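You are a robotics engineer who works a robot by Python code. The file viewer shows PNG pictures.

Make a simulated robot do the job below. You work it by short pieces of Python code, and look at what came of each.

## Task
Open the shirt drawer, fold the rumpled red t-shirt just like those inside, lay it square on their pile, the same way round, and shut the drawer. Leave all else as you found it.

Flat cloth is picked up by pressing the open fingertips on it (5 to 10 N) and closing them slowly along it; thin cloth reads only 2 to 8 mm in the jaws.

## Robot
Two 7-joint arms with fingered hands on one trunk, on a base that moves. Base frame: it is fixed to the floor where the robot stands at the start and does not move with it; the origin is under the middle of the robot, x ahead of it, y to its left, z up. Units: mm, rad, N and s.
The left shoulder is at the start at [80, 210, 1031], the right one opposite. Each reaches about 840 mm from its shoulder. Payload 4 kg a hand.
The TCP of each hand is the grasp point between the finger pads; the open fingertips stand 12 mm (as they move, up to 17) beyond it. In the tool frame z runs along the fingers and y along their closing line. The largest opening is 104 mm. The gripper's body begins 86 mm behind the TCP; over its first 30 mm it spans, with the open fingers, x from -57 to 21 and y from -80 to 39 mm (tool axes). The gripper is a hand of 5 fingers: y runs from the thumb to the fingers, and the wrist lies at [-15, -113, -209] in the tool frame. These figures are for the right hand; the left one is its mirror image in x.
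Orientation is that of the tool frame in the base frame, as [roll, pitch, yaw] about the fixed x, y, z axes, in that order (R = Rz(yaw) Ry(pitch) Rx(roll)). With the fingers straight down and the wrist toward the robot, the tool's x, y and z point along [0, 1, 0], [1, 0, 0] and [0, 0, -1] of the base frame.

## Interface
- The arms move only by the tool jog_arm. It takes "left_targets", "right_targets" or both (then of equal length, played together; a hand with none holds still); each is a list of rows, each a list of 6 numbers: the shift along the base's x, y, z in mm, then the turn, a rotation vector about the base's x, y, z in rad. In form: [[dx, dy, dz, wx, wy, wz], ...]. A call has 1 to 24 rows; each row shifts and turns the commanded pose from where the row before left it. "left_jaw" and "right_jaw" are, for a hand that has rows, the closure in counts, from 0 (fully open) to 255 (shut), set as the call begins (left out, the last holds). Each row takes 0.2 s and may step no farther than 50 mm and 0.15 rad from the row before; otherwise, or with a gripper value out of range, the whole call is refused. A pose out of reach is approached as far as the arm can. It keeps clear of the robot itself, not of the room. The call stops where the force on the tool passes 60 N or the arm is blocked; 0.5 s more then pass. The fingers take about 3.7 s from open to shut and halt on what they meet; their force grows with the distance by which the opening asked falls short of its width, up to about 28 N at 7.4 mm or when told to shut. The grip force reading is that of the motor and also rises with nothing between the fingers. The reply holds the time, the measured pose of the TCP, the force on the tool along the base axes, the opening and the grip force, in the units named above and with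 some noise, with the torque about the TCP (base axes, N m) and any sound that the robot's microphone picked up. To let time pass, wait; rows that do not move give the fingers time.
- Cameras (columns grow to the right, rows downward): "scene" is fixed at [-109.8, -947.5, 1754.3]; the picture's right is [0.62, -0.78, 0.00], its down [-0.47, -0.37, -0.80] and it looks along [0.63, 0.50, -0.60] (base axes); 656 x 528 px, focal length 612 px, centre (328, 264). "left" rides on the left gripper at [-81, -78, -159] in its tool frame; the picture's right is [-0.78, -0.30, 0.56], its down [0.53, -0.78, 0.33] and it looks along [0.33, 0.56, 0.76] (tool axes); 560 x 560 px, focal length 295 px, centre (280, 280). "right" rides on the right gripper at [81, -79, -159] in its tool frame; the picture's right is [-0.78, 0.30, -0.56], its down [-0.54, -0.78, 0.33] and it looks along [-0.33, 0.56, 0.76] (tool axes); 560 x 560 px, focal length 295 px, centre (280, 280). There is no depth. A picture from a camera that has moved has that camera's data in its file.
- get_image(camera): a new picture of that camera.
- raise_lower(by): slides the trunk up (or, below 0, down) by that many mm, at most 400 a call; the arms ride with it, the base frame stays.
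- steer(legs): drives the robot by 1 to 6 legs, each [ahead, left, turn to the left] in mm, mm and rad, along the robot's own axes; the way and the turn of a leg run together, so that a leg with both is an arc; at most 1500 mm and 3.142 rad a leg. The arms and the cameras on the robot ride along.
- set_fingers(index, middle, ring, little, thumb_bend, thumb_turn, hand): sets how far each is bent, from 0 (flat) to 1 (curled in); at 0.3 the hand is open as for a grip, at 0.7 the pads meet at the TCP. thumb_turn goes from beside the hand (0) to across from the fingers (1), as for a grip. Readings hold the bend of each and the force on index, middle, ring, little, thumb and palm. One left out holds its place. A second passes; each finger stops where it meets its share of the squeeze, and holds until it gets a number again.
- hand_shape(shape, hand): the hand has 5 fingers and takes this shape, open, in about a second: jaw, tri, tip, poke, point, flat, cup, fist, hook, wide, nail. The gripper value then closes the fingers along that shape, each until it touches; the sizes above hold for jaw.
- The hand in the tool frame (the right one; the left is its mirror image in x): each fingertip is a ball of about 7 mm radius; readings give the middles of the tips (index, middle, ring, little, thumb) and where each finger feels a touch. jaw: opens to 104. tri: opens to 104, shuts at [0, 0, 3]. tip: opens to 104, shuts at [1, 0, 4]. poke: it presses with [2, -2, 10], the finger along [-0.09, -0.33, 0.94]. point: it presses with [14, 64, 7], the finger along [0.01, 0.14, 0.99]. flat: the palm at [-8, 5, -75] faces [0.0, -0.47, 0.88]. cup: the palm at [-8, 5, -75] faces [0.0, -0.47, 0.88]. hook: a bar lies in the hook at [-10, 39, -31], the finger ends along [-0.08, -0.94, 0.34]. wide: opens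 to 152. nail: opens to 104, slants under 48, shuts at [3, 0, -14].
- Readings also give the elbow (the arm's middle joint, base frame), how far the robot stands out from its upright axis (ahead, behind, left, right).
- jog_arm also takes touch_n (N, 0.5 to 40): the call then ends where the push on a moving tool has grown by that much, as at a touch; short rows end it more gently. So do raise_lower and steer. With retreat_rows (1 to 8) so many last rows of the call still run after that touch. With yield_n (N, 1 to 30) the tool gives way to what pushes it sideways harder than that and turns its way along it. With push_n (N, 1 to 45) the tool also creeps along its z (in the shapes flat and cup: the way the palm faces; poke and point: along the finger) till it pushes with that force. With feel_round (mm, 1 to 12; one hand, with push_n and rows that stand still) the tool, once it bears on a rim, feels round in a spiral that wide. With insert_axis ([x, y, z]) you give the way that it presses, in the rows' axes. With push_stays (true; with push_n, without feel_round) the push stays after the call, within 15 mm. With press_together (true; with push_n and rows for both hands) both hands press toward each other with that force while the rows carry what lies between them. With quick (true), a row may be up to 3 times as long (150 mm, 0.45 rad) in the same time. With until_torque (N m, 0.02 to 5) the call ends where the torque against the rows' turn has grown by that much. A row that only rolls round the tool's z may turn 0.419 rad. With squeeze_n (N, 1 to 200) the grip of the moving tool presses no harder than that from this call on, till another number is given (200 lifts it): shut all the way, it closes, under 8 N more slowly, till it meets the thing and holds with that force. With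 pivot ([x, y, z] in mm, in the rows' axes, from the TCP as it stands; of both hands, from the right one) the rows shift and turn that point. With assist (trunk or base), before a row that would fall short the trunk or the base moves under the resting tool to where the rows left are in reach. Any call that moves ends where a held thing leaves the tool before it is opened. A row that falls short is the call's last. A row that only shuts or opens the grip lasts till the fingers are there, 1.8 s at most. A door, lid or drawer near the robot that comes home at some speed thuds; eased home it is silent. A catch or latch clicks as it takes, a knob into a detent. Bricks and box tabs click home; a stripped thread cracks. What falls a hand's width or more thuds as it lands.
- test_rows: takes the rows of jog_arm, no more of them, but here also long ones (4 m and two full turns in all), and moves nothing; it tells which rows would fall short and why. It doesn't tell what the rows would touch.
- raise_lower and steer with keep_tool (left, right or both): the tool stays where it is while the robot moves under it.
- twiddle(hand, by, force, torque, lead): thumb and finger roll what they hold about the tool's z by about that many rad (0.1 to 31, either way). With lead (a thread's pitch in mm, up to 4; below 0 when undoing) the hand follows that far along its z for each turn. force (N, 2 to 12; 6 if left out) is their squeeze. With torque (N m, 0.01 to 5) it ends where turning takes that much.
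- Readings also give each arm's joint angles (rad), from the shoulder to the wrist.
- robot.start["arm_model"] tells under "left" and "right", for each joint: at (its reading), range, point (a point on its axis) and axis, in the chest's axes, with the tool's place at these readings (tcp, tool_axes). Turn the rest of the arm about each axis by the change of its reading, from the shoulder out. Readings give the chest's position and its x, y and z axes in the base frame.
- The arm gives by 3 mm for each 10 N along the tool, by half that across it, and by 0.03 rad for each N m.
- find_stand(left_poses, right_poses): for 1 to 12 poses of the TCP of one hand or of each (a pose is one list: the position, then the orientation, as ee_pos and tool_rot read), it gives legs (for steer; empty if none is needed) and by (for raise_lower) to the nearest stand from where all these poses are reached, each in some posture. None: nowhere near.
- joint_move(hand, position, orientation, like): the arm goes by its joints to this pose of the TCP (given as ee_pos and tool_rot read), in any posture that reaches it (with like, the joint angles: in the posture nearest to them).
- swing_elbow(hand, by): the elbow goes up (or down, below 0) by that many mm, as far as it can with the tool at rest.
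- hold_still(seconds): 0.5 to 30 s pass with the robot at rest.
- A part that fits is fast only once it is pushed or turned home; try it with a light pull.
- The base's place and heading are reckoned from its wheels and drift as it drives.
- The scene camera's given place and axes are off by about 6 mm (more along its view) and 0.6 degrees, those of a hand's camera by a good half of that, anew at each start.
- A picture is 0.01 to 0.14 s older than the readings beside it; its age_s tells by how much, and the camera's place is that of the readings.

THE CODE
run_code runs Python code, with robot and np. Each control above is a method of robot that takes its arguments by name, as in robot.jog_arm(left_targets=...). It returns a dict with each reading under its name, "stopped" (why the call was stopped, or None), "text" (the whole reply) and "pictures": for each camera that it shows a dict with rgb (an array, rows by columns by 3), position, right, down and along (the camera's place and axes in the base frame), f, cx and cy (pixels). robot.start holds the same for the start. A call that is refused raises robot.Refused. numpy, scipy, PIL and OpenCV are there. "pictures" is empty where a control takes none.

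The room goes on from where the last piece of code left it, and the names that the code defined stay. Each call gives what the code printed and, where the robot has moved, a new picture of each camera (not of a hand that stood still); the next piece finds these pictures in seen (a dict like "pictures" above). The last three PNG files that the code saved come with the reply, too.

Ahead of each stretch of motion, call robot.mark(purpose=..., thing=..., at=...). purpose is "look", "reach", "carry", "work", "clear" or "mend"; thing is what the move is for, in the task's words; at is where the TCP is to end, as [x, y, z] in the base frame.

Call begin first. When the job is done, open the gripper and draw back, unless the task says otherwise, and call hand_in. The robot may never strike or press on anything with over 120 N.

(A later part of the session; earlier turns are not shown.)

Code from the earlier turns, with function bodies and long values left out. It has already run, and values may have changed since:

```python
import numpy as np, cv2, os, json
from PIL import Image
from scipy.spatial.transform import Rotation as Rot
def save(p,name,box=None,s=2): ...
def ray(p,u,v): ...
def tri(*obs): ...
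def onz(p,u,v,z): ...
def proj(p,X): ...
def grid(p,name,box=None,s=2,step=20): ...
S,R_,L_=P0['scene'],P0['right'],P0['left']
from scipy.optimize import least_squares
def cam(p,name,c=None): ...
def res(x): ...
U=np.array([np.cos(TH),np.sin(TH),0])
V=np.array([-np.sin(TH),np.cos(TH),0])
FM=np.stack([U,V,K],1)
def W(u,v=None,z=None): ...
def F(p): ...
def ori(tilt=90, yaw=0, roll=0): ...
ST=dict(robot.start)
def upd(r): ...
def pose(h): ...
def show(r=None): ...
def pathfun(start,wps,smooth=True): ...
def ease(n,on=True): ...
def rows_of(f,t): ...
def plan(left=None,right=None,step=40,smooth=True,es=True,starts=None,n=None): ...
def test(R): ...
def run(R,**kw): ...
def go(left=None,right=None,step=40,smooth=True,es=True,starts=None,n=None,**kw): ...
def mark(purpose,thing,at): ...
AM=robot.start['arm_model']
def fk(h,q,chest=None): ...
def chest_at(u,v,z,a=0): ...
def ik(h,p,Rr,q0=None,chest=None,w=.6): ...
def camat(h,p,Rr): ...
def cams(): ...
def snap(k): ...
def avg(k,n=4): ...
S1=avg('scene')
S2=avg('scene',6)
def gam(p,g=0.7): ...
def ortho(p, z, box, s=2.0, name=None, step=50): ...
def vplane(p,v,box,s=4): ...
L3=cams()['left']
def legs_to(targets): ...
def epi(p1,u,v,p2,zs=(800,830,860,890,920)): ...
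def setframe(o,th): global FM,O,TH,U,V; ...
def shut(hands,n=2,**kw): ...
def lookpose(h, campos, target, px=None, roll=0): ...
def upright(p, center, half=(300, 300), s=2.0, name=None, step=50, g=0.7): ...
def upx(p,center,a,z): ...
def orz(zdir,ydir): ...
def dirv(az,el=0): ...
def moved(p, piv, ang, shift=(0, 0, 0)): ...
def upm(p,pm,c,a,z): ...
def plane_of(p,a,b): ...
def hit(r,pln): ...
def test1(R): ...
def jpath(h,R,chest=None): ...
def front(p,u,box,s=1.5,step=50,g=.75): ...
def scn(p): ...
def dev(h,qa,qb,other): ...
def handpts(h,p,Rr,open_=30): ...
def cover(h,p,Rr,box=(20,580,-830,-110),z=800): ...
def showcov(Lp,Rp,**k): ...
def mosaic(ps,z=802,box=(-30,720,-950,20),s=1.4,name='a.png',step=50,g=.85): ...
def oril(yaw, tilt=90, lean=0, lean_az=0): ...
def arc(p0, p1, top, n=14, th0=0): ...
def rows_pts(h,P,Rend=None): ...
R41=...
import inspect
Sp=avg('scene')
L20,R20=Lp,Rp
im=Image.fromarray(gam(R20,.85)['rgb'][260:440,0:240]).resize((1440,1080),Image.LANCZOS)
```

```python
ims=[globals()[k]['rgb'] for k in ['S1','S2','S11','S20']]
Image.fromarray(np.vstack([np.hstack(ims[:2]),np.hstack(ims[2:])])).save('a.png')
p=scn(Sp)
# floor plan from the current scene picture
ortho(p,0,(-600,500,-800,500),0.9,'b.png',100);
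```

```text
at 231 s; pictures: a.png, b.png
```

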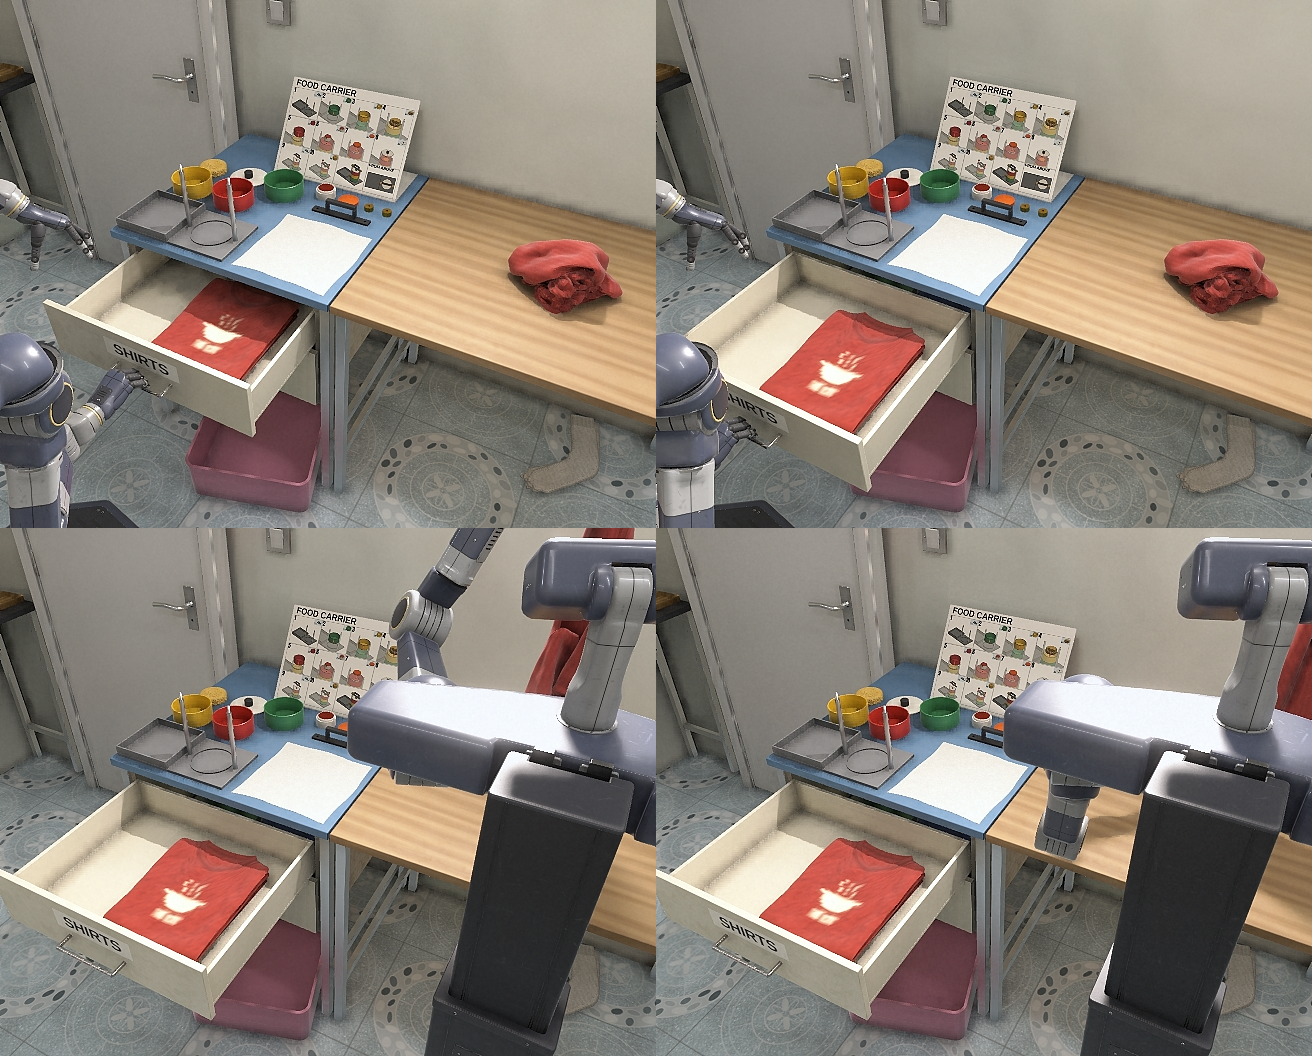

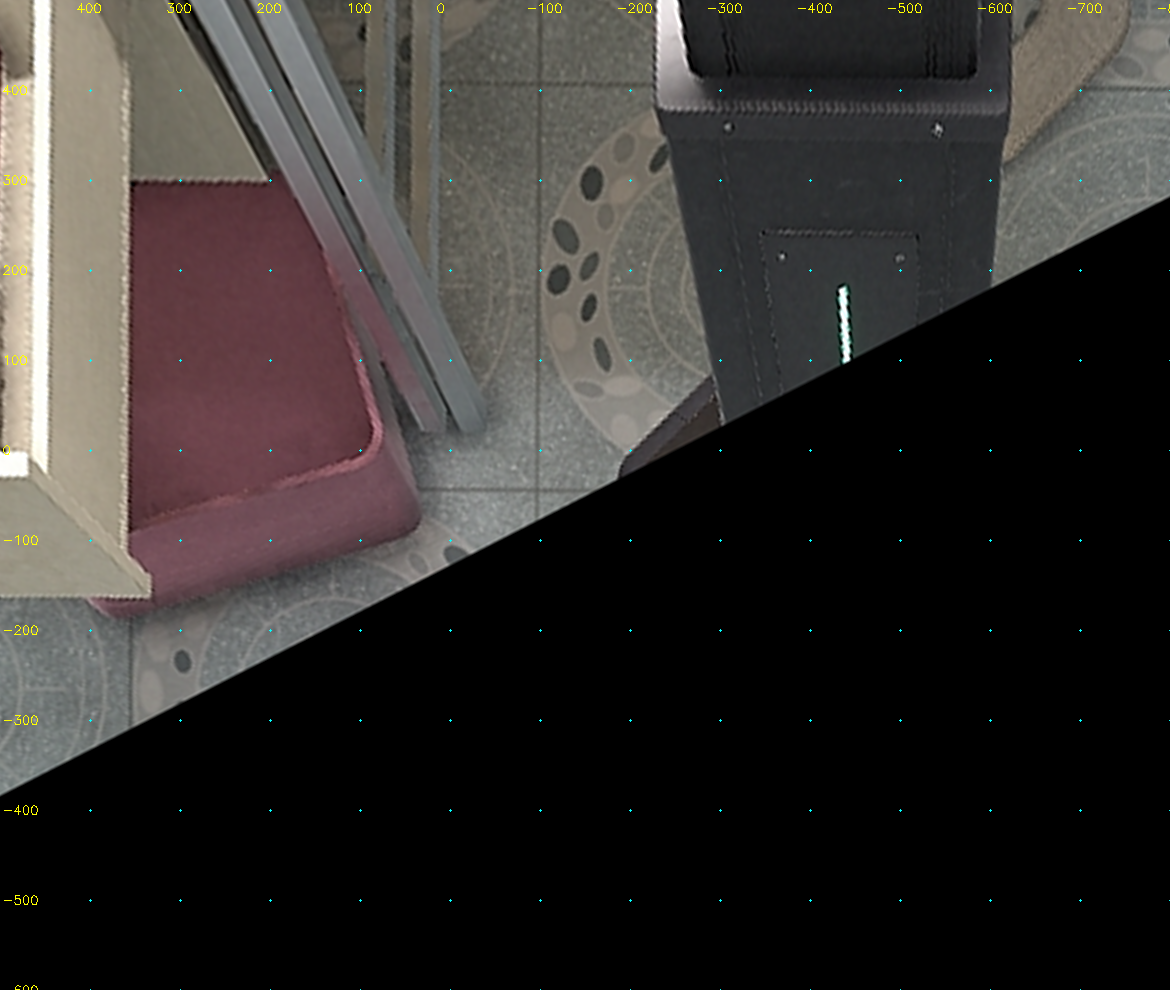

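```python
grid(gam(Sp,.6),'a.png',box=(340,200,656,528),s=3.4,step=20)
p=scn(Sp); print(F(p['position']))
grid(gam(S1,.6),'b.png',box=(0,420,240,528),s=5,step=20)
```

```text
[-985.6492666  -506.71359854 1761.53948164]
at 231 s; pictures: a.png, b.png
```

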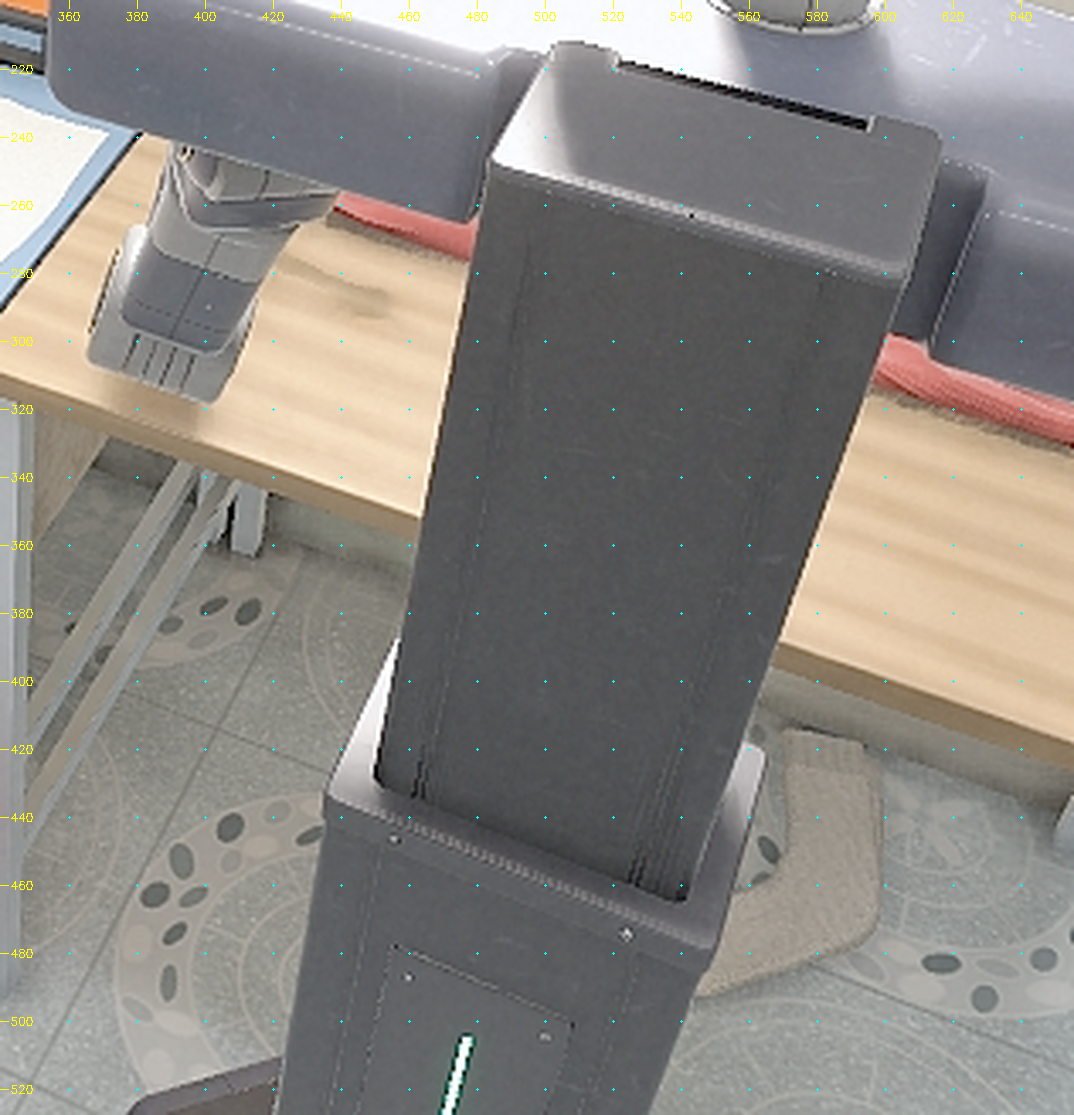

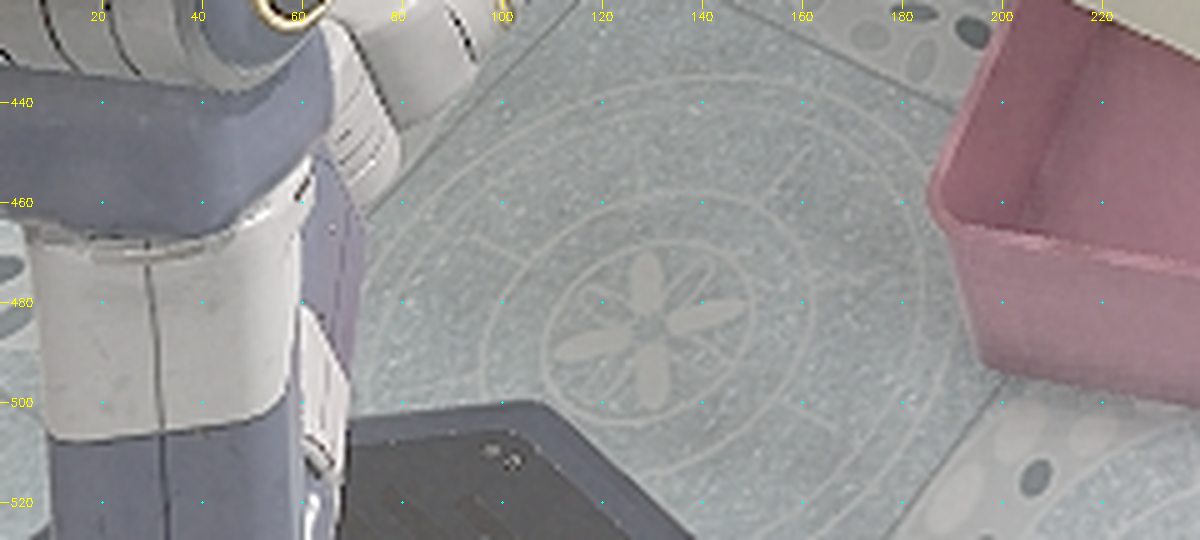

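```python
p=scn(Sp); b=np.array([-247,-471,0])
for z in (1250,1300,1350,1400):
    print(z,[ (F(onz(p,*q,z))-b).round()[:2] for q in [(484,247),(606,281),(503,212),(617,237)]])
for z in (700,750,800,850,900,950):
    print(z,[ (F(onz(p,*q,z))-b).round()[:2] for q in [(435,433),(549,479),(457,388),(565,420),(450,428),(541,465)]])
for z in (100,150,200,250,300):
    print(z,[ (F(onz(p,*q,z))-b).round()[:2] for q in [(381,523),(422,511),(377,528)]])
for z in (100,150,200,250,300):
    print(z,[ (F(onz(scn(S2),*q,z))-[-682,406,0]).round()[:2] for q in [(108,500),(70,504),(139,528)]])
print(F(onz(p,652,437,0)), F(onz(p,340,492,0)), F(onz(p,545,492,0)),F(onz(p,598,472,0)))
```

```text
1250 [array([-2., 90.]), array([ -4., -76.]), array([103.,  89.]), array([112., -77.])]
1300 [array([-74.,  77.]), array([-76., -72.]), array([21., 77.]), array([ 28., -73.])]
1350 [array([-146.,   65.]), array([-148.,  -68.]), array([-62.,  65.]), array([-55., -69.])]
1400 [array([-218.,   53.]), array([-220.,  -64.]), array([-144.,   52.]), array([-138.,  -65.])]
700 [array([ 84., 132.]), array([  82., -103.]), array([224., 129.]), array([ 243., -105.]), array([111., 108.]), array([107., -83.])]
750 [array([ 45., 124.]), array([  43., -100.]), array([179., 121.]), array([ 197., -102.]), array([ 71., 101.]), array([ 67., -81.])]
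800 [array([  6., 116.]), array([  4., -97.]), array([134., 113.]), array([151., -99.]), array([31., 94.]), array([ 27., -78.])]
850 [array([-32., 108.]), array([-34., -94.]), array([ 88., 105.]), array([105., -95.]), array([-9., 88.]), array([-13., -76.])]
900 [array([-71., 100.]), array([-73., -90.]), array([43., 98.]), array([ 58., -92.]), array([-49.,  81.]), array([-53., -74.])]
950 [array([-110.,   92.]), array([-112.,  -87.]), array([-2., 90.]), array([ 12., -89.]), array([-89.,  74.]), array([-92., -72.])]
100 [array([178., 261.]), array([267., 169.]), array([159., 265.])]
150 [array([151., 252.]), array([237., 163.]), array([132., 256.])]
200 [array([123., 243.]), array([207., 156.]), array([105., 247.])]
250 [array([ 95., 234.]), array([177., 150.]), array([ 78., 238.])]
300 [array([ 68., 225.]), array([146., 144.]), array([ 51., 229.])]
100 [array([310., 136.]), array([249., 226.]), array([284.,  -6.])]
150 [array([291., 104.]), array([232., 192.]), array([266., -33.])]
200 [array([273.,  73.]), array([216., 158.]), array([248., -60.])]
250 [array([255.,  41.]), array([199., 124.]), array([231., -88.])]
300 [array([236.,   9.]), array([182.,  89.]), array([ 213., -115.])]
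[ 706.41883362 -903.87704982    0.        ] [ 23.53255812 -34.29819501   0.        ] [ 321.90085726 -616.72728775    0.        ] [ 475.59372643 -756.93178827    0.        ]
at 231 s; pictures: none, as the robot has not moved
```

```python
def segd(a,b,c,d,n=9):
    t=np.linspace(0,1,n)[:,None]; P=a+(b-a)*t; Q=c+(d-c)*t
    return np.linalg.norm(P[:,None]-Q[None],axis=-1).min()
def caps(h,q,chest):
    p,Rm,J=fk(h,q,chest); sx=1 if h=='right' else -1
    T=lambda x,y,z:p+Rm@np.array([x*sx,y,z])
    return [('up',J[1],J[3],50),('fore',J[3],J[5],45),('wr',J[5],T(-15,-30,-100),42),('hand',T(-17,10,-90),T(-15,10,-30),45),('cam',T(81,-79,-159),T(50,-79,-159),25)]
def clear(ql,qr,chest):
    best=(1e9,)
    for n1,a,b,r in caps('left',ql,chest):
        for n2,c,d,s in caps('right',qr,chest):
            x=segd(a,b,c,d)-r-s
            if x<best[0]: best=(round(x),n1,n2)
    return best
def oh(yaw,tilt=90,lean=0):
    # lean>0: wrist leans toward the robot (-u) about v
    return Rot.from_rotvec(-np.radians(lean)*V)*ori(tilt,yaw)
print(V,U)
print(F(W(0,0,0)+oh(90,90,15).apply([-15,-113,-209])).round())
def ev(st,Lq,Rq):
    ch=chest_at(*st[:3],np.radians(st[3]))
    ql,el,Jl=ik('left',W(*Lq[0]),Lq[1],None,ch); qr,er,Jr=ik('right',W(*Rq[0]),Rq[1],None,ch)
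    print(st,'L',ql.round(2),round(el,1),'R',qr.round(2),round(er,1),'clr',clear(ql,qr,ch),'elb',F(Jl[3]).round(),F(Jr[3]).round())
print('B')
for st in [(-170,-380,1205,15),(-150,-350,1205,15),(-150,-380,1205,25),(-150,-380,1170,25)]:
    ev(st,((300,-145,815),oh(80,90,5)),((515,-172,815),oh(80,90,10)))
print('C')
for st in [(-200,-670,1205,0),(-200,-670,1205,10),(-200,-670,1205,20),(-160,-630,1205,10),(-240,-720,1205,15)]:
    for yl in (20,45):
        ev(st,((268,-772,818),oh(yl,82,0)),((482,-805,818),oh(85,82,10)))
```

```text
[-0.17804564  0.98402223  0.        ] [0.98402223 0.17804564 0.        ]
[ -40. -113.  206.]
B
(-170, -380, 1205, 15) L [-0.1   0.55 -0.62  1.33 -0.37 -1.83  1.71] 0.0 R [-0.23  1.23 -0.1   0.05  0.69 -0.79 -1.27] 11.7 clr (-10, 'cam', 'cam') elb [ -11. -122.  941.] [ 204. -434. 1087.]
(-150, -350, 1205, 15) L [-0.15  0.51 -0.64  1.38 -0.37 -1.9   1.77] 0.0 R [-0.15  1.07 -0.26  0.37  0.76 -0.92 -1.16] 0.0 clr (-1, 'cam', 'cam') elb [   3. -101.  937.] [ 214. -436. 1044.]
(-150, -380, 1205, 25) L [-0.27  0.61 -0.65  1.24 -0.32 -1.81  1.74] 0.0 R [ 0.06  0.94 -0.37  0.62  0.74 -0.97 -1.01] 0.0 clr (-1, 'cam', 'cam') elb [ -12. -119.  951.] [ 227. -458. 1014.]
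(-150, -380, 1170, 25) L [-0.28  0.65 -0.63  1.31 -0.32 -1.9   1.68] 0.0 R [ 0.08  0.96 -0.39  0.71  0.73 -1.06 -0.94] 0.0 clr (-1, 'cam', 'cam') elb [  -2. -119.  922.] [ 233. -462.  983.]
C
(-200, -670, 1205, 0) L [-0.48  0.65 -0.79  1.21 -0.34 -1.65  1.49] 0.0 R [ 0.11  1.21  0.04  0.05  0.82 -1.25 -1.95] 9.4 clr (33, 'fore', 'up') elb [  35. -526.  958.] [ 150. -910. 1081.]
(-200, -670, 1205, 0) L [-0.67  0.83 -0.69  0.87 -0.25 -1.85  1.86] 0.0 R [ 0.11  1.21  0.04  0.05  0.82 -1.25 -1.95] 9.4 clr (-8, 'fore', 'up') elb [  52. -581.  992.] [ 150. -910. 1081.]
(-200, -670, 1205, 10) L [-0.67  0.75 -0.79  1.05 -0.28 -1.56  1.49] 0.0 R [ 0.35  1.02 -0.09  0.41  0.91 -1.39 -1.84] 0.0 clr (1, 'cam', 'fore') elb [  18. -529.  976.] [ 154. -908. 1031.]
(-200, -670, 1205, 10) L [-0.86  0.95 -0.71  0.65 -0.18 -1.73  1.86] 0.0 R [ 0.35  1.02 -0.09  0.41  0.91 -1.39 -1.84] 0.0 clr (-44, 'fore', 'up') elb [  31. -589. 1019.] [ 154. -908. 1031.]
(-200, -670, 1205, 20) L [-0.85  0.84 -0.78  0.88 -0.22 -1.46  1.48] 0.0 R [ 0.61  0.87 -0.14  0.67  0.92 -1.48 -1.78] 0.0 clr (-28, 'cam', 'fore') elb [  -3. -537.  996.] [ 155. -899.  998.]
(-200, -670, 1205, 20) L [-1.07  1.08 -0.75  0.39 -0.11 -1.58  1.85] 0.0 R [ 0.61  0.87 -0.14  0.67  0.92 -1.48 -1.78] 0.0 clr (-56, 'fore', 'up') elb [   4. -606. 1051.] [ 155. -899.  998.]
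(-160, -630, 1205, 10) L [-0.81  0.78 -0.79  1.   -0.26 -1.63  1.58] 0.0 R [ 0.48  0.86 -0.18  0.7   0.95 -1.51 -1.79] 0.0 clr (-34, 'cam', 'fore') elb [  52. -517.  983.] [ 156. -892.  994.]
(-160, -630, 1205, 10) L [-1.    0.99 -0.71  0.57 -0.14 -1.76  1.94] 0.0 R [ 0.48  0.86 -0.18  0.7   0.95 -1.51 -1.79] 0.0 clr (-61, 'fore', 'up') elb [  55. -580. 1029.] [ 156. -892.  994.]
(-240, -720, 1205, 15) L [-0.61  0.77 -0.77  1.01 -0.26 -1.43  1.37] 0.0 R [ 0.34  1.18  0.02  0.1   0.83 -1.25 -1.91] 0.0 clr (38, 'cam', 'fore') elb [ -28. -552.  980.] [ 159. -923. 1073.]
(-240, -720, 1205, 15) L [-0.81  0.97 -0.73  0.62 -0.19 -1.61  1.76] 0.0 R [ 0.34  1.18  0.02  0.1   0.83 -1.25 -1.91] 0.0 clr (-6, 'fore', 'up') elb [  -8. -611. 1024.] [ 159. -923. 1073.]
at 231 s; pictures: none, as the robot has not moved
```

```python
def clear_soft(ql,qr,chest):
    return np.array([segd(a,b,c,d,7)-r-s for n1,a,b,r in caps('left',ql,chest) for n2,c,d,s in caps('right',qr,chest)])
def opt_stand(Lq,Rq,x0,want=70,fix=None):
    lo,hi=np.array(AM['left']['range']).T
    ch=chest_at(*x0[:3],np.radians(x0[3]))
    ql=ik('left',W(*Lq[0]),Lq[1],None,ch)[0]; qr=ik('right',W(*Rq[0]),Rq[1],None,ch)[0]
    def res(x):
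        ch=chest_at(*x[:3],np.radians(x[3])); o=[]
        for h,q,T in(('left',x[4:11],Lq),('right',x[11:],Rq)):
            a,b,J=fk(h,q,ch); o+=[3*(a-W(*T[0])),900*(Rot.from_matrix(b)*T[1].inv()).as_rotvec(),[200*max(0,.5-q[3]),200*max(0,abs(q[5])-1.85),max(0,890-J[3][2])]]
        o.append(np.maximum(0,want-clear_soft(x[4:11],x[11:],ch)))
        o.append([3*max(0,320-np.hypot(x[0]-20,x[1]+890)),3*max(0,320-np.hypot(x[0]-20,x[1]+40))])
        o.append(.02*(x[:4]-x0)*[1,1,1,3]); o.append(3*(x[4:]-np.r_[ql,qr]))
        return np.concatenate(o)
    s=least_squares(res,np.r_[x0,np.clip(ql,lo+.03,hi-.03),np.clip(qr,lo+.03,hi-.03)],bounds=(np.r_[-600,-1300,1000,-60,lo+.02,lo+.02],np.r_[-60,-200,1450,80,hi-.02,hi-.02]),x_scale=np.r_[100,100,100,20,np.ones(14)*.3],max_nfev=40)
    x=s.x; ch=chest_at(*x[:3],np.radians(x[3]))
    print(x[:4].round(),'L',x[4:11].round(2),'R',x[11:].round(2),clear(x[4:11],x[11:],ch),'cost',round(s.cost), 'elb',F(fk('left',x[4:11],ch)[2][3]).round(),F(fk('right',x[11:],ch)[2][3]).round())
    return x
import time; t=time.time()
for yl,yr,ln in [(45,90,15),(30,90,15),(45,70,15),(45,100,25)]:
    print(yl,yr,ln); opt_stand(((268,-772,818),oh(yl,82,0)),((482,-805,818),oh(yr,82,ln)),np.array([-260,-780,1200,15.]))
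print(time.time()-t)
```

```text
45 90 15
[ -278. -1007.  1154.    42.] L [-0.58  1.   -0.75  0.78 -0.12 -1.3   1.22] R [ 0.6   1.11 -0.72  0.5   1.34 -1.03 -1.45] (66, 'cam', 'cam') cost 31 elb [-120. -749.  980.] [  183. -1089.  1009.]
30 90 15
[-294. -951. 1132.   40.] L [-0.59  1.   -0.72  0.85 -0.05 -1.23  1.01] R [ 0.65  1.15 -0.66  0.5   1.32 -1.13 -1.5 ] (69, 'cam', 'fore') cost 16 elb [-129. -701.  958.] [  169. -1060.   995.]
45 70 15
[ -271. -1023.  1178.    37.] L [-0.43  0.89 -0.77  0.9  -0.16 -1.31  1.23] R [ 0.59  1.09 -1.2   0.66  1.47 -0.58 -0.93] (49, 'cam', 'cam') cost 291 elb [-121. -746.  979.] [  182. -1144.  1033.]
45 100 25
[ -278. -1007.  1168.    40.] L [-0.55  0.97 -0.76  0.79 -0.13 -1.29  1.24] R [ 0.56  1.11 -0.81  0.5   1.39 -0.98 -1.68] (68, 'cam', 'cam') cost 23 elb [-120. -747.  986.] [  179. -1096.  1022.]
4.207365989685059
at 231 s; pictures: none, as the robot has not moved
```

```python
names=[k for k in globals() if k[0] in 'RL' and isinstance(globals()[k],dict) and 'rgb' in globals()[k]]
for k in names:
    p=globals()[k]; a=np.array(p['along'])@FM
    print(k,F(p['position']).round(),a.round(2))
print([k for k in robot.start['pictures']])
```

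```text
R_ [-307.  274.  964.] [ 0.49 -0.43 -0.76]
L_ [-379.  481.  955.] [ 0.6   0.23 -0.76]
Lp [ 232. -224. 1078.] [ 0.52  0.31 -0.8 ]
L1 [-355.  550. 1108.] [ 0.48 -0.23 -0.85]
L2 [-355.  550. 1108.] [ 0.48 -0.23 -0.85]
L3 [-356.  550. 1329.] [ 0.48 -0.23 -0.85]
L4 [ -15. -375. 1187.] [ 0.76  0.33 -0.56]
R4 [ -14. -606. 1188.] [ 0.76 -0.33 -0.55]
R5 [  14. -444.  938.] [ 0.98 -0.16  0.1 ]
L5 [ -16. -374. 1187.] [ 0.76  0.33 -0.56]
L6 [-121. -170. 1270.] [ 0.93 -0.36  0.06]
L7 [  89. -260. 1366.] [ 0.77 -0.55 -0.33]
L8 [ 241. -275. 1279.] [ 0.56 -0.83 -0.02]
L9 [ 236. -373. 1316.] [ 0.56 -0.83 -0.02]
L10 [ 236. -372. 1316.] [ 0.56 -0.83 -0.02]
Rp [ 345. -606. 1139.] [ 0.49 -0.33 -0.81]
R11 [-111. -788. 1271.] [0.92 0.38 0.06]
L11 [  91. -378. 1683.] [ 0.99 -0.09  0.12]
R12 [ -94. -610. 1201.] [0.86 0.49 0.16]
R13 [ -94. -610. 1201.] [0.86 0.49 0.16]
L13 [ 250. -453. 1631.] [-0.13  0.98  0.12]
R14 [  37. -653. 1071.] [ 0.71  0.68 -0.17]
R15 [ -19. -445. 1070.] [ 0.9   0.39 -0.2 ]
R16 [  17. -387. 1083.] [ 0.9   0.39 -0.19]
L17 [  86. -285. 1250.] [ 0.96 -0.26 -0.08]
R17 [  98. -530. 1646.] [ 0.95 -0.2   0.23]
L18 [  64. -289. 1146.] [ 0.83 -0.39 -0.4 ]
L19 [ 216. -239. 1104.] [ 0.53 -0.78 -0.33]
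L20 [ 232. -224. 1078.] [ 0.52  0.31 -0.8 ]
L18m [ -87. -566. 1121.] [ 0.83  0.39 -0.4 ]
L21 [ -16. -411. 1124.] [ 0.87 -0.36 -0.33]
L22 [   6. -433.  968.] [ 0.82 -0.57  0.1 ]
L23 [  87. -427.  993.] [ 0.82 -0.57  0.1 ]
L24 [  87. -426.  993.] [ 0.82 -0.56  0.1 ]
L25 [  29. -155. 1455.] [ 0.95 -0.18 -0.26]
R25 [  16. -728. 1493.] [ 0.99 -0.   -0.14]
L26 [-176.  -95. 1142.] [ 0.75 -0.23 -0.62]
R26 [-200. -696. 1123.] [ 0.84 -0.12 -0.52]
L27 [ 157.  -97. 1142.] [ 0.75 -0.23 -0.62]
R27 [ 126. -698. 1123.] [ 0.84 -0.12 -0.52]
L28 [ 478. -105. 1019.] [ 0.11 -0.09 -0.99]
R28 [ 428. -681.  953.] [ 0.8  -0.17 -0.58]
L29a [ 237. -246. 1206.] [ 0.49  0.12 -0.86]
R29a [ 221. -687. 1206.] [ 0.49 -0.11 -0.86]
L29 [ 103. -245. 1207.] [ 0.49  0.12 -0.86]
R29 [  87. -687. 1207.] [ 0.49 -0.11 -0.86]
R30 [ 262. -712. 1011.] [ 0.6   0.34 -0.73]
L30 [ 120. -222. 1060.] [ 0.57  0.26 -0.78]
R31 [ 262. -711.  965.] [ 0.6   0.34 -0.72]
R32 [ 254. -711.  986.] [ 0.6   0.34 -0.72]
L32 [ 120. -223. 1060.] [ 0.57  0.26 -0.78]
R33 [ 244. -699. 1000.] [ 0.6   0.34 -0.72]
R34 [ 262. -712.  978.] [ 0.6   0.34 -0.72]
R35 [ 259. -711.  979.] [ 0.6   0.34 -0.72]
R36 [ 245. -701.  997.] [ 0.6   0.34 -0.72]
R37 [ 211. -670.  978.] [ 0.6   0.34 -0.72]
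R38 [ 138. -654. 1135.] [ 0.51 -0.09 -0.85]
L38 [ 120. -223. 1060.] [ 0.57  0.26 -0.78]
R39 [ -25. -559.  977.] [ 0.6  -0.24 -0.76]
L39 [ 122. -223.  977.] [ 0.58  0.28 -0.76]
L40 [ 126. -223.  988.] [ 0.58  0.28 -0.76]
R40 [ -17. -560. 1014.] [ 0.6  -0.24 -0.76]
L41 [ 257. -232.  985.] [ 0.52  0.31 -0.8 ]
R41 [ 361. -562.  990.] [ 0.53 -0.34 -0.78]
R20 [ 345. -606. 1139.] [ 0.49 -0.33 -0.81]
['scene', 'right', 'left']
at 231 s; pictures: none, as the robot has not moved
```

```python
ks=['R4','R26','R39','L8','L6','L22']
ims=[gam(globals()[k],.8)['rgb'] for k in ks]
Image.fromarray(np.vstack([np.hstack(ims[:3]),np.hstack(ims[3:])])).save('a.png')
o=[]
for k in ['R4','R26','R39','R20']:
    o.append(ortho(gam(globals()[k],.8),0,(-700,900,-2000,-400),.45,None,200))
Image.fromarray(np.vstack([np.hstack(o[:2]),np.hstack(o[2:])])).save('b.png')
```

```text
at 231 s; pictures: a.png, b.png
```

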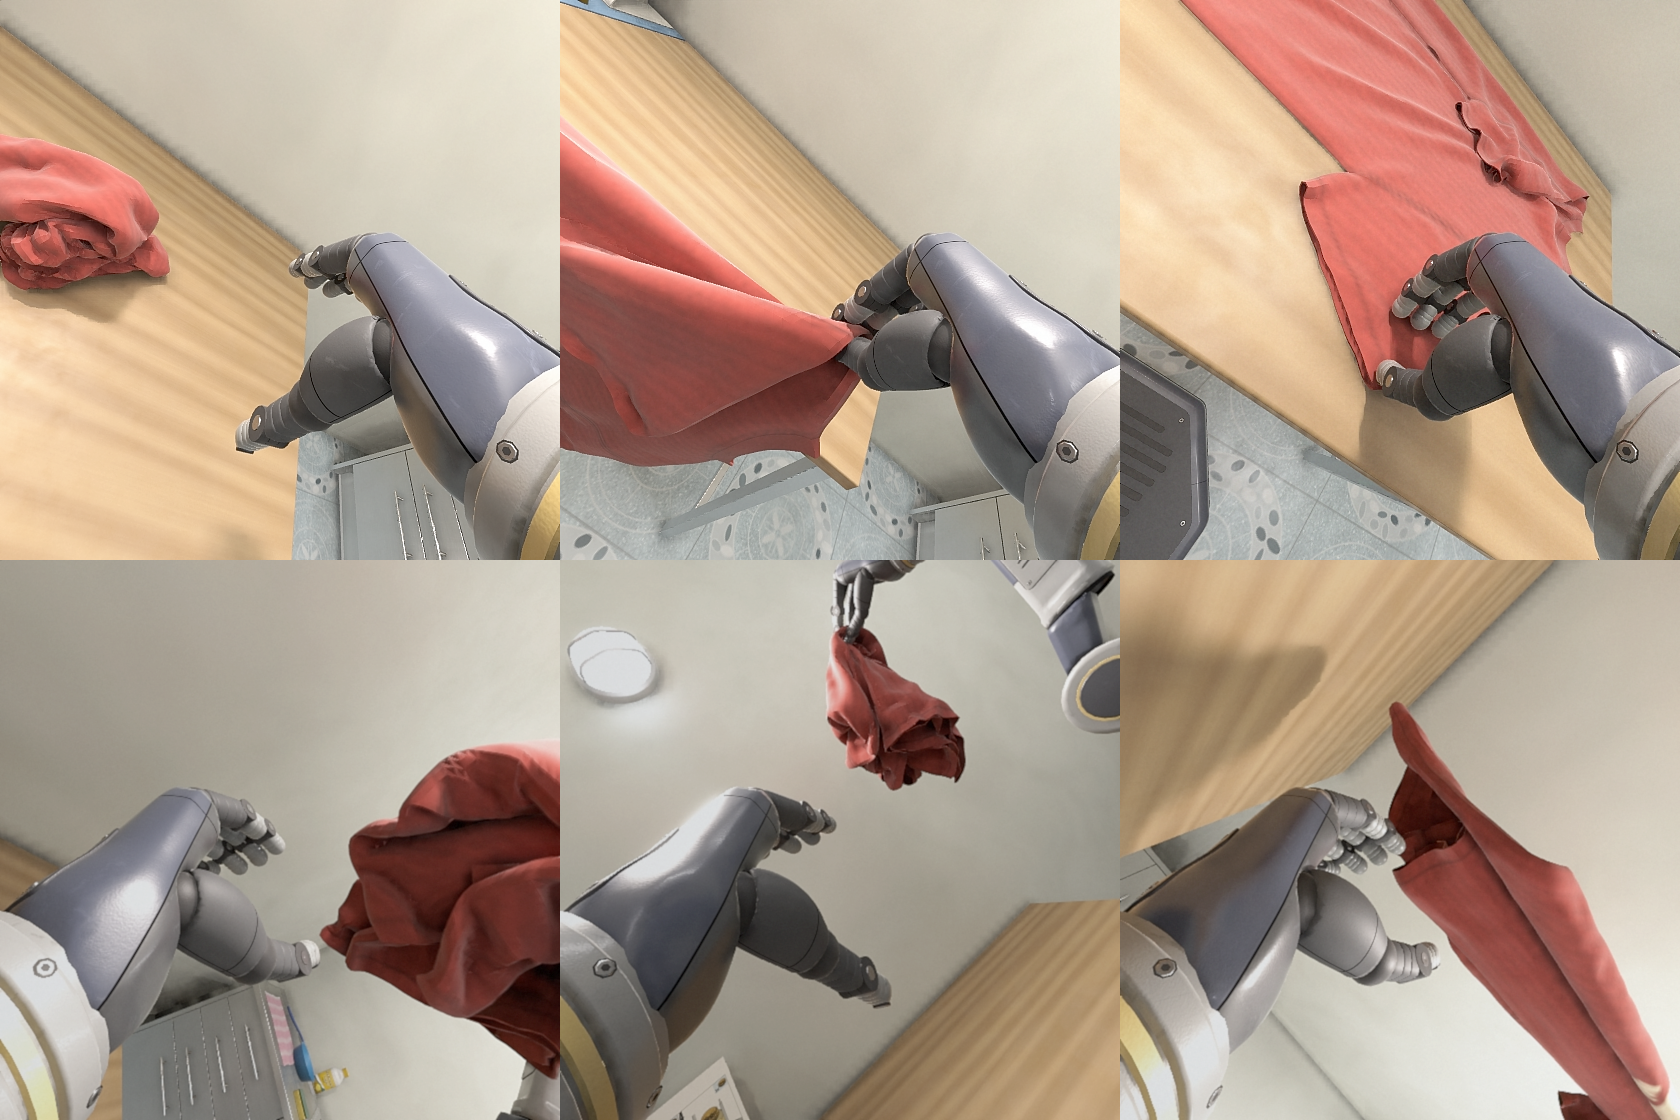

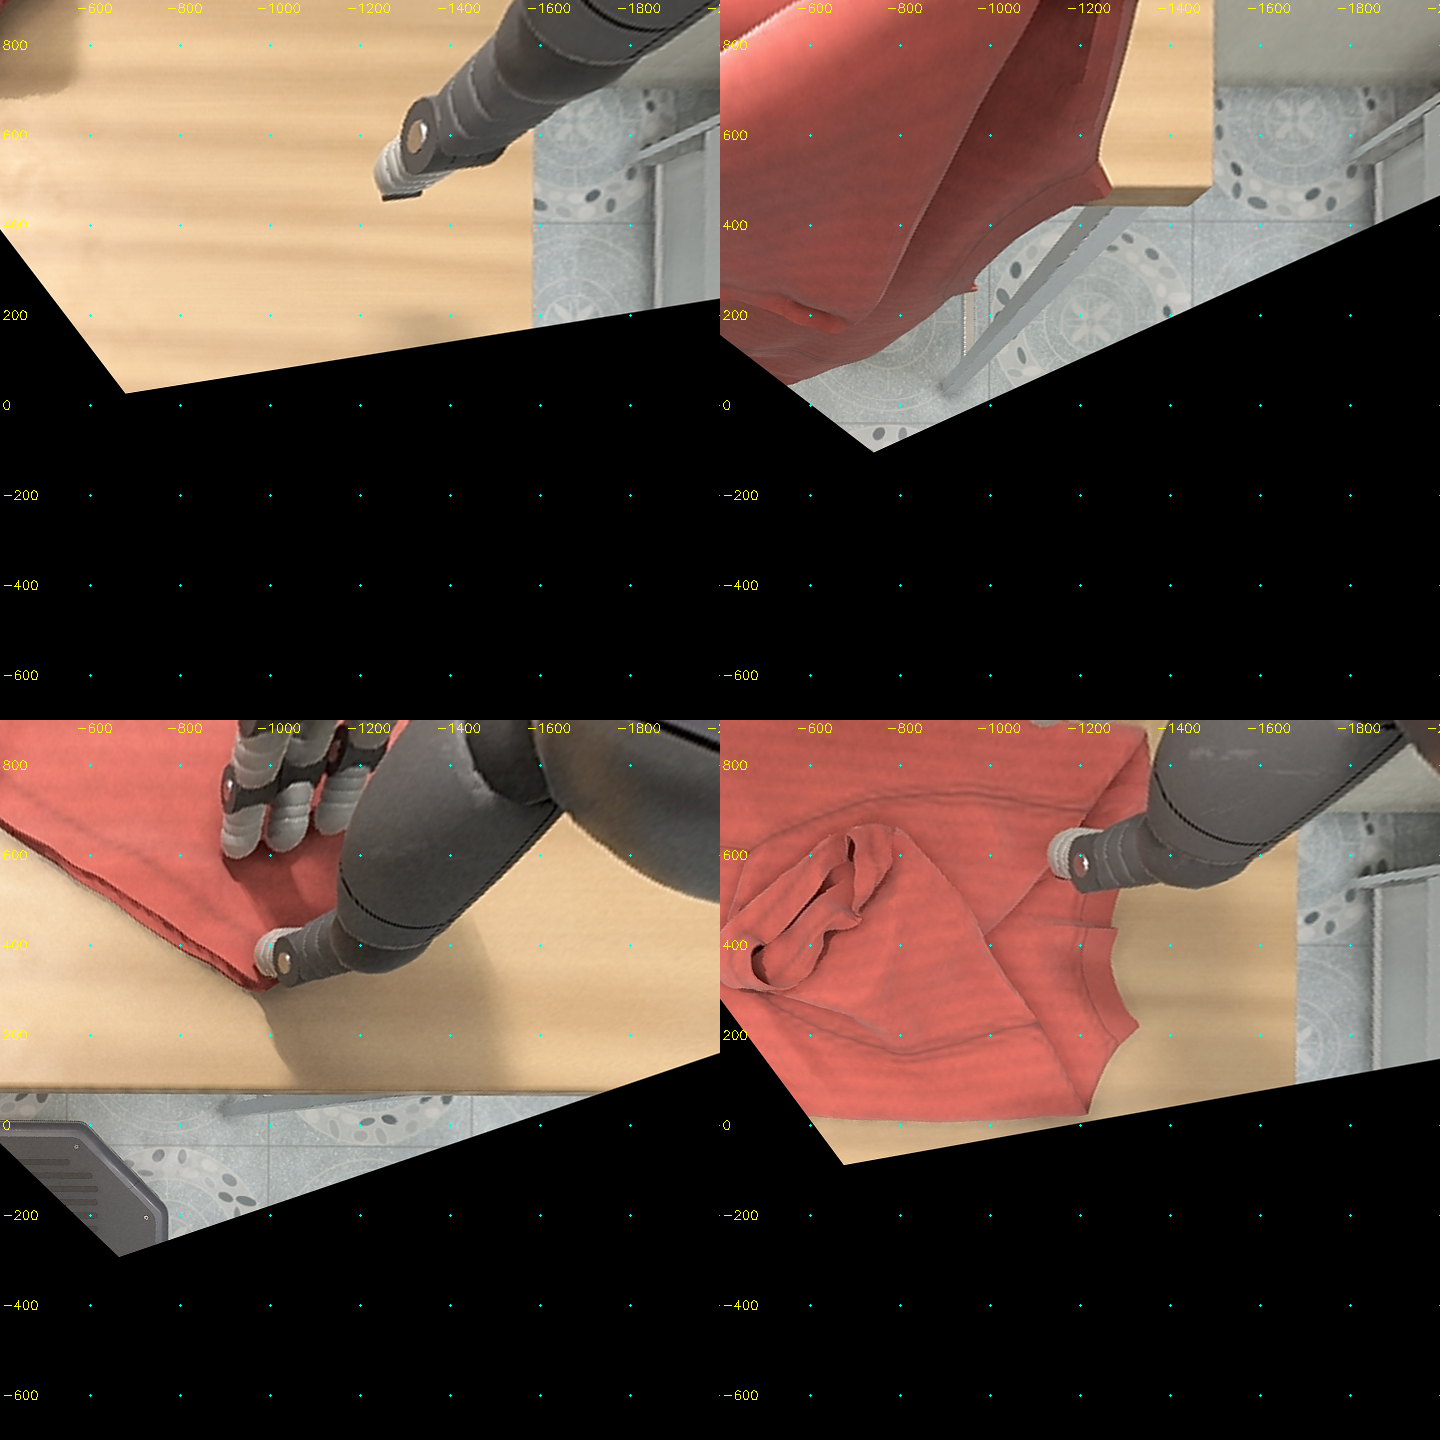

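```python
o=[]
for p in [R_,cam(robot.start['pictures']['right'],'right'),L3,L_]:
    o.append(ortho(gam(p,.8),0,(-1000,600,-2000,-400),.45,None,200))
Image.fromarray(np.vstack([np.hstack(o[:2]),np.hstack(o[2:])])).save('b.png')
save(gam(R_,.8),'a.png',s=2)
```

```text
at 231 s; pictures: b.png, a.png
```

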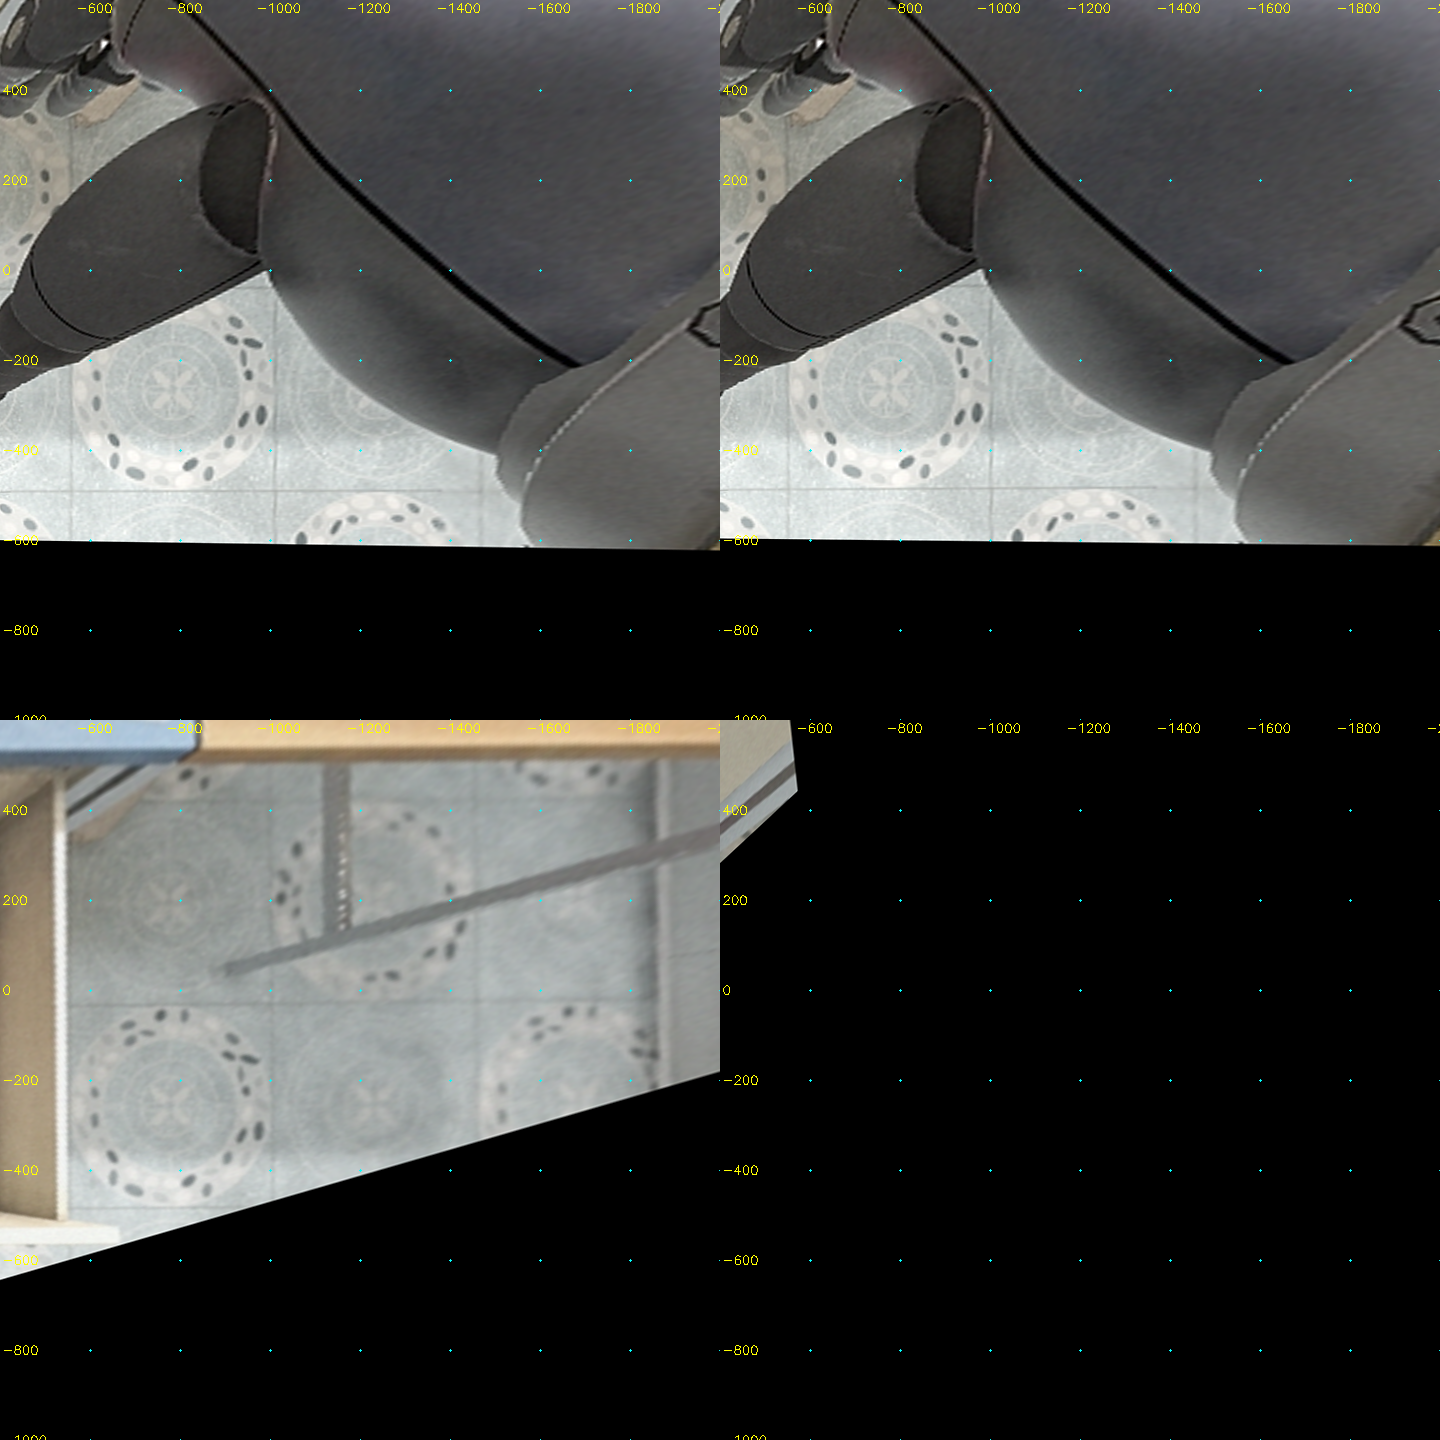

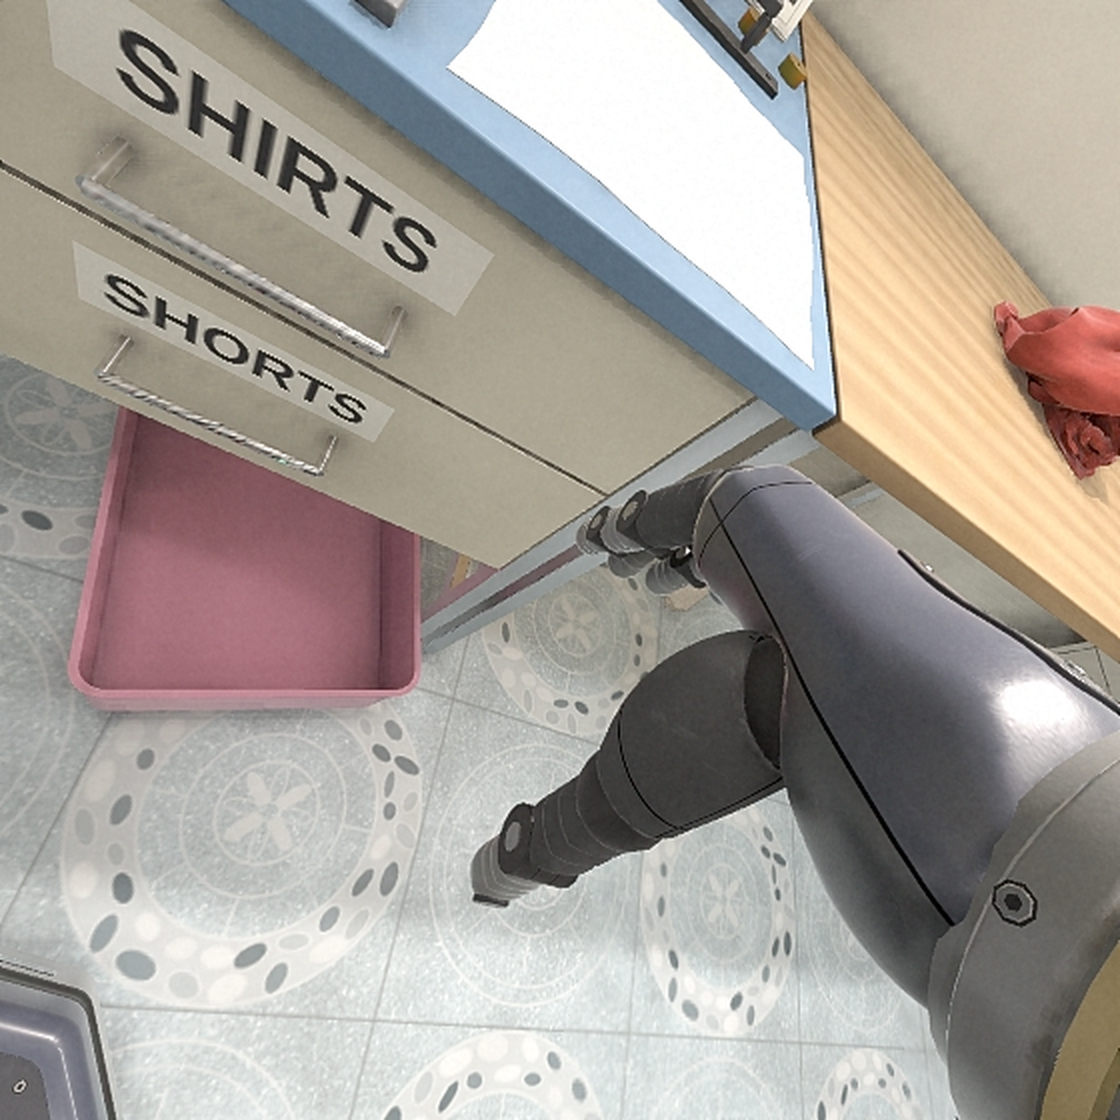

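```python
Rs=ori(68,42); th=np.array([0,-36,6.])
def tcp_for(tip,Rr,t): return W(*tip)-Rr.apply(t)
p1=tcp_for((335,-652,845),Rs,th); print(F(p1))
R=plan(right=[(W(370,-665,900),ori(76,30)),(p1,Rs)],step=35)
print(test1(R)); print(jpath('right',R)[-1].round(2))
mark('reach','red t-shirt sleeve',p1)
r=run(R,right_jaw=110); show(r); print(ST['right_fingertips'])
R50=avg('right'); save(gam(R50,.85),'a.png',s=2)
```

```text
[ 358.13482611 -631.16930901  864.04894049]
every row is in reach
[ 0.45  0.51 -0.39  1.3   0.97 -1.07 -0.93  0.  ]
stopped: None
left F [ 304.9 -144.8  915.2] force [ 0.8 -0.5 -0.8] w 32.4 ff [0.1, 0.0, 0.0, 0.0, 0.0, 0.0] elbow [ -39. -154.  958.] q [ 0.66  0.66 -0.42  1.53  0.41 -1.56 -0.16]
right F [ 358.  -631.1  864. ] force [ 0.1  1.1 -0.7] w 58.5 ff [0.0, 0.0, 0.0, 0.1, 0.0, 0.1] elbow [ -61. -751.  934.] q [ 0.47  0.51 -0.42  1.32  0.97 -1.06 -0.92]
base [-247. -471.] -0.014 chest z 1205.0 t 233.7
[[6.3, 36.6, 3.6], [-12.0, 36.9, 4.1], [-27.3, 36.9, -0.8], [-43.1, 39.5, -11.9], [-0.4, -36.3, 2.8]]
at 234 s; pictures: scene, right, a.png
```

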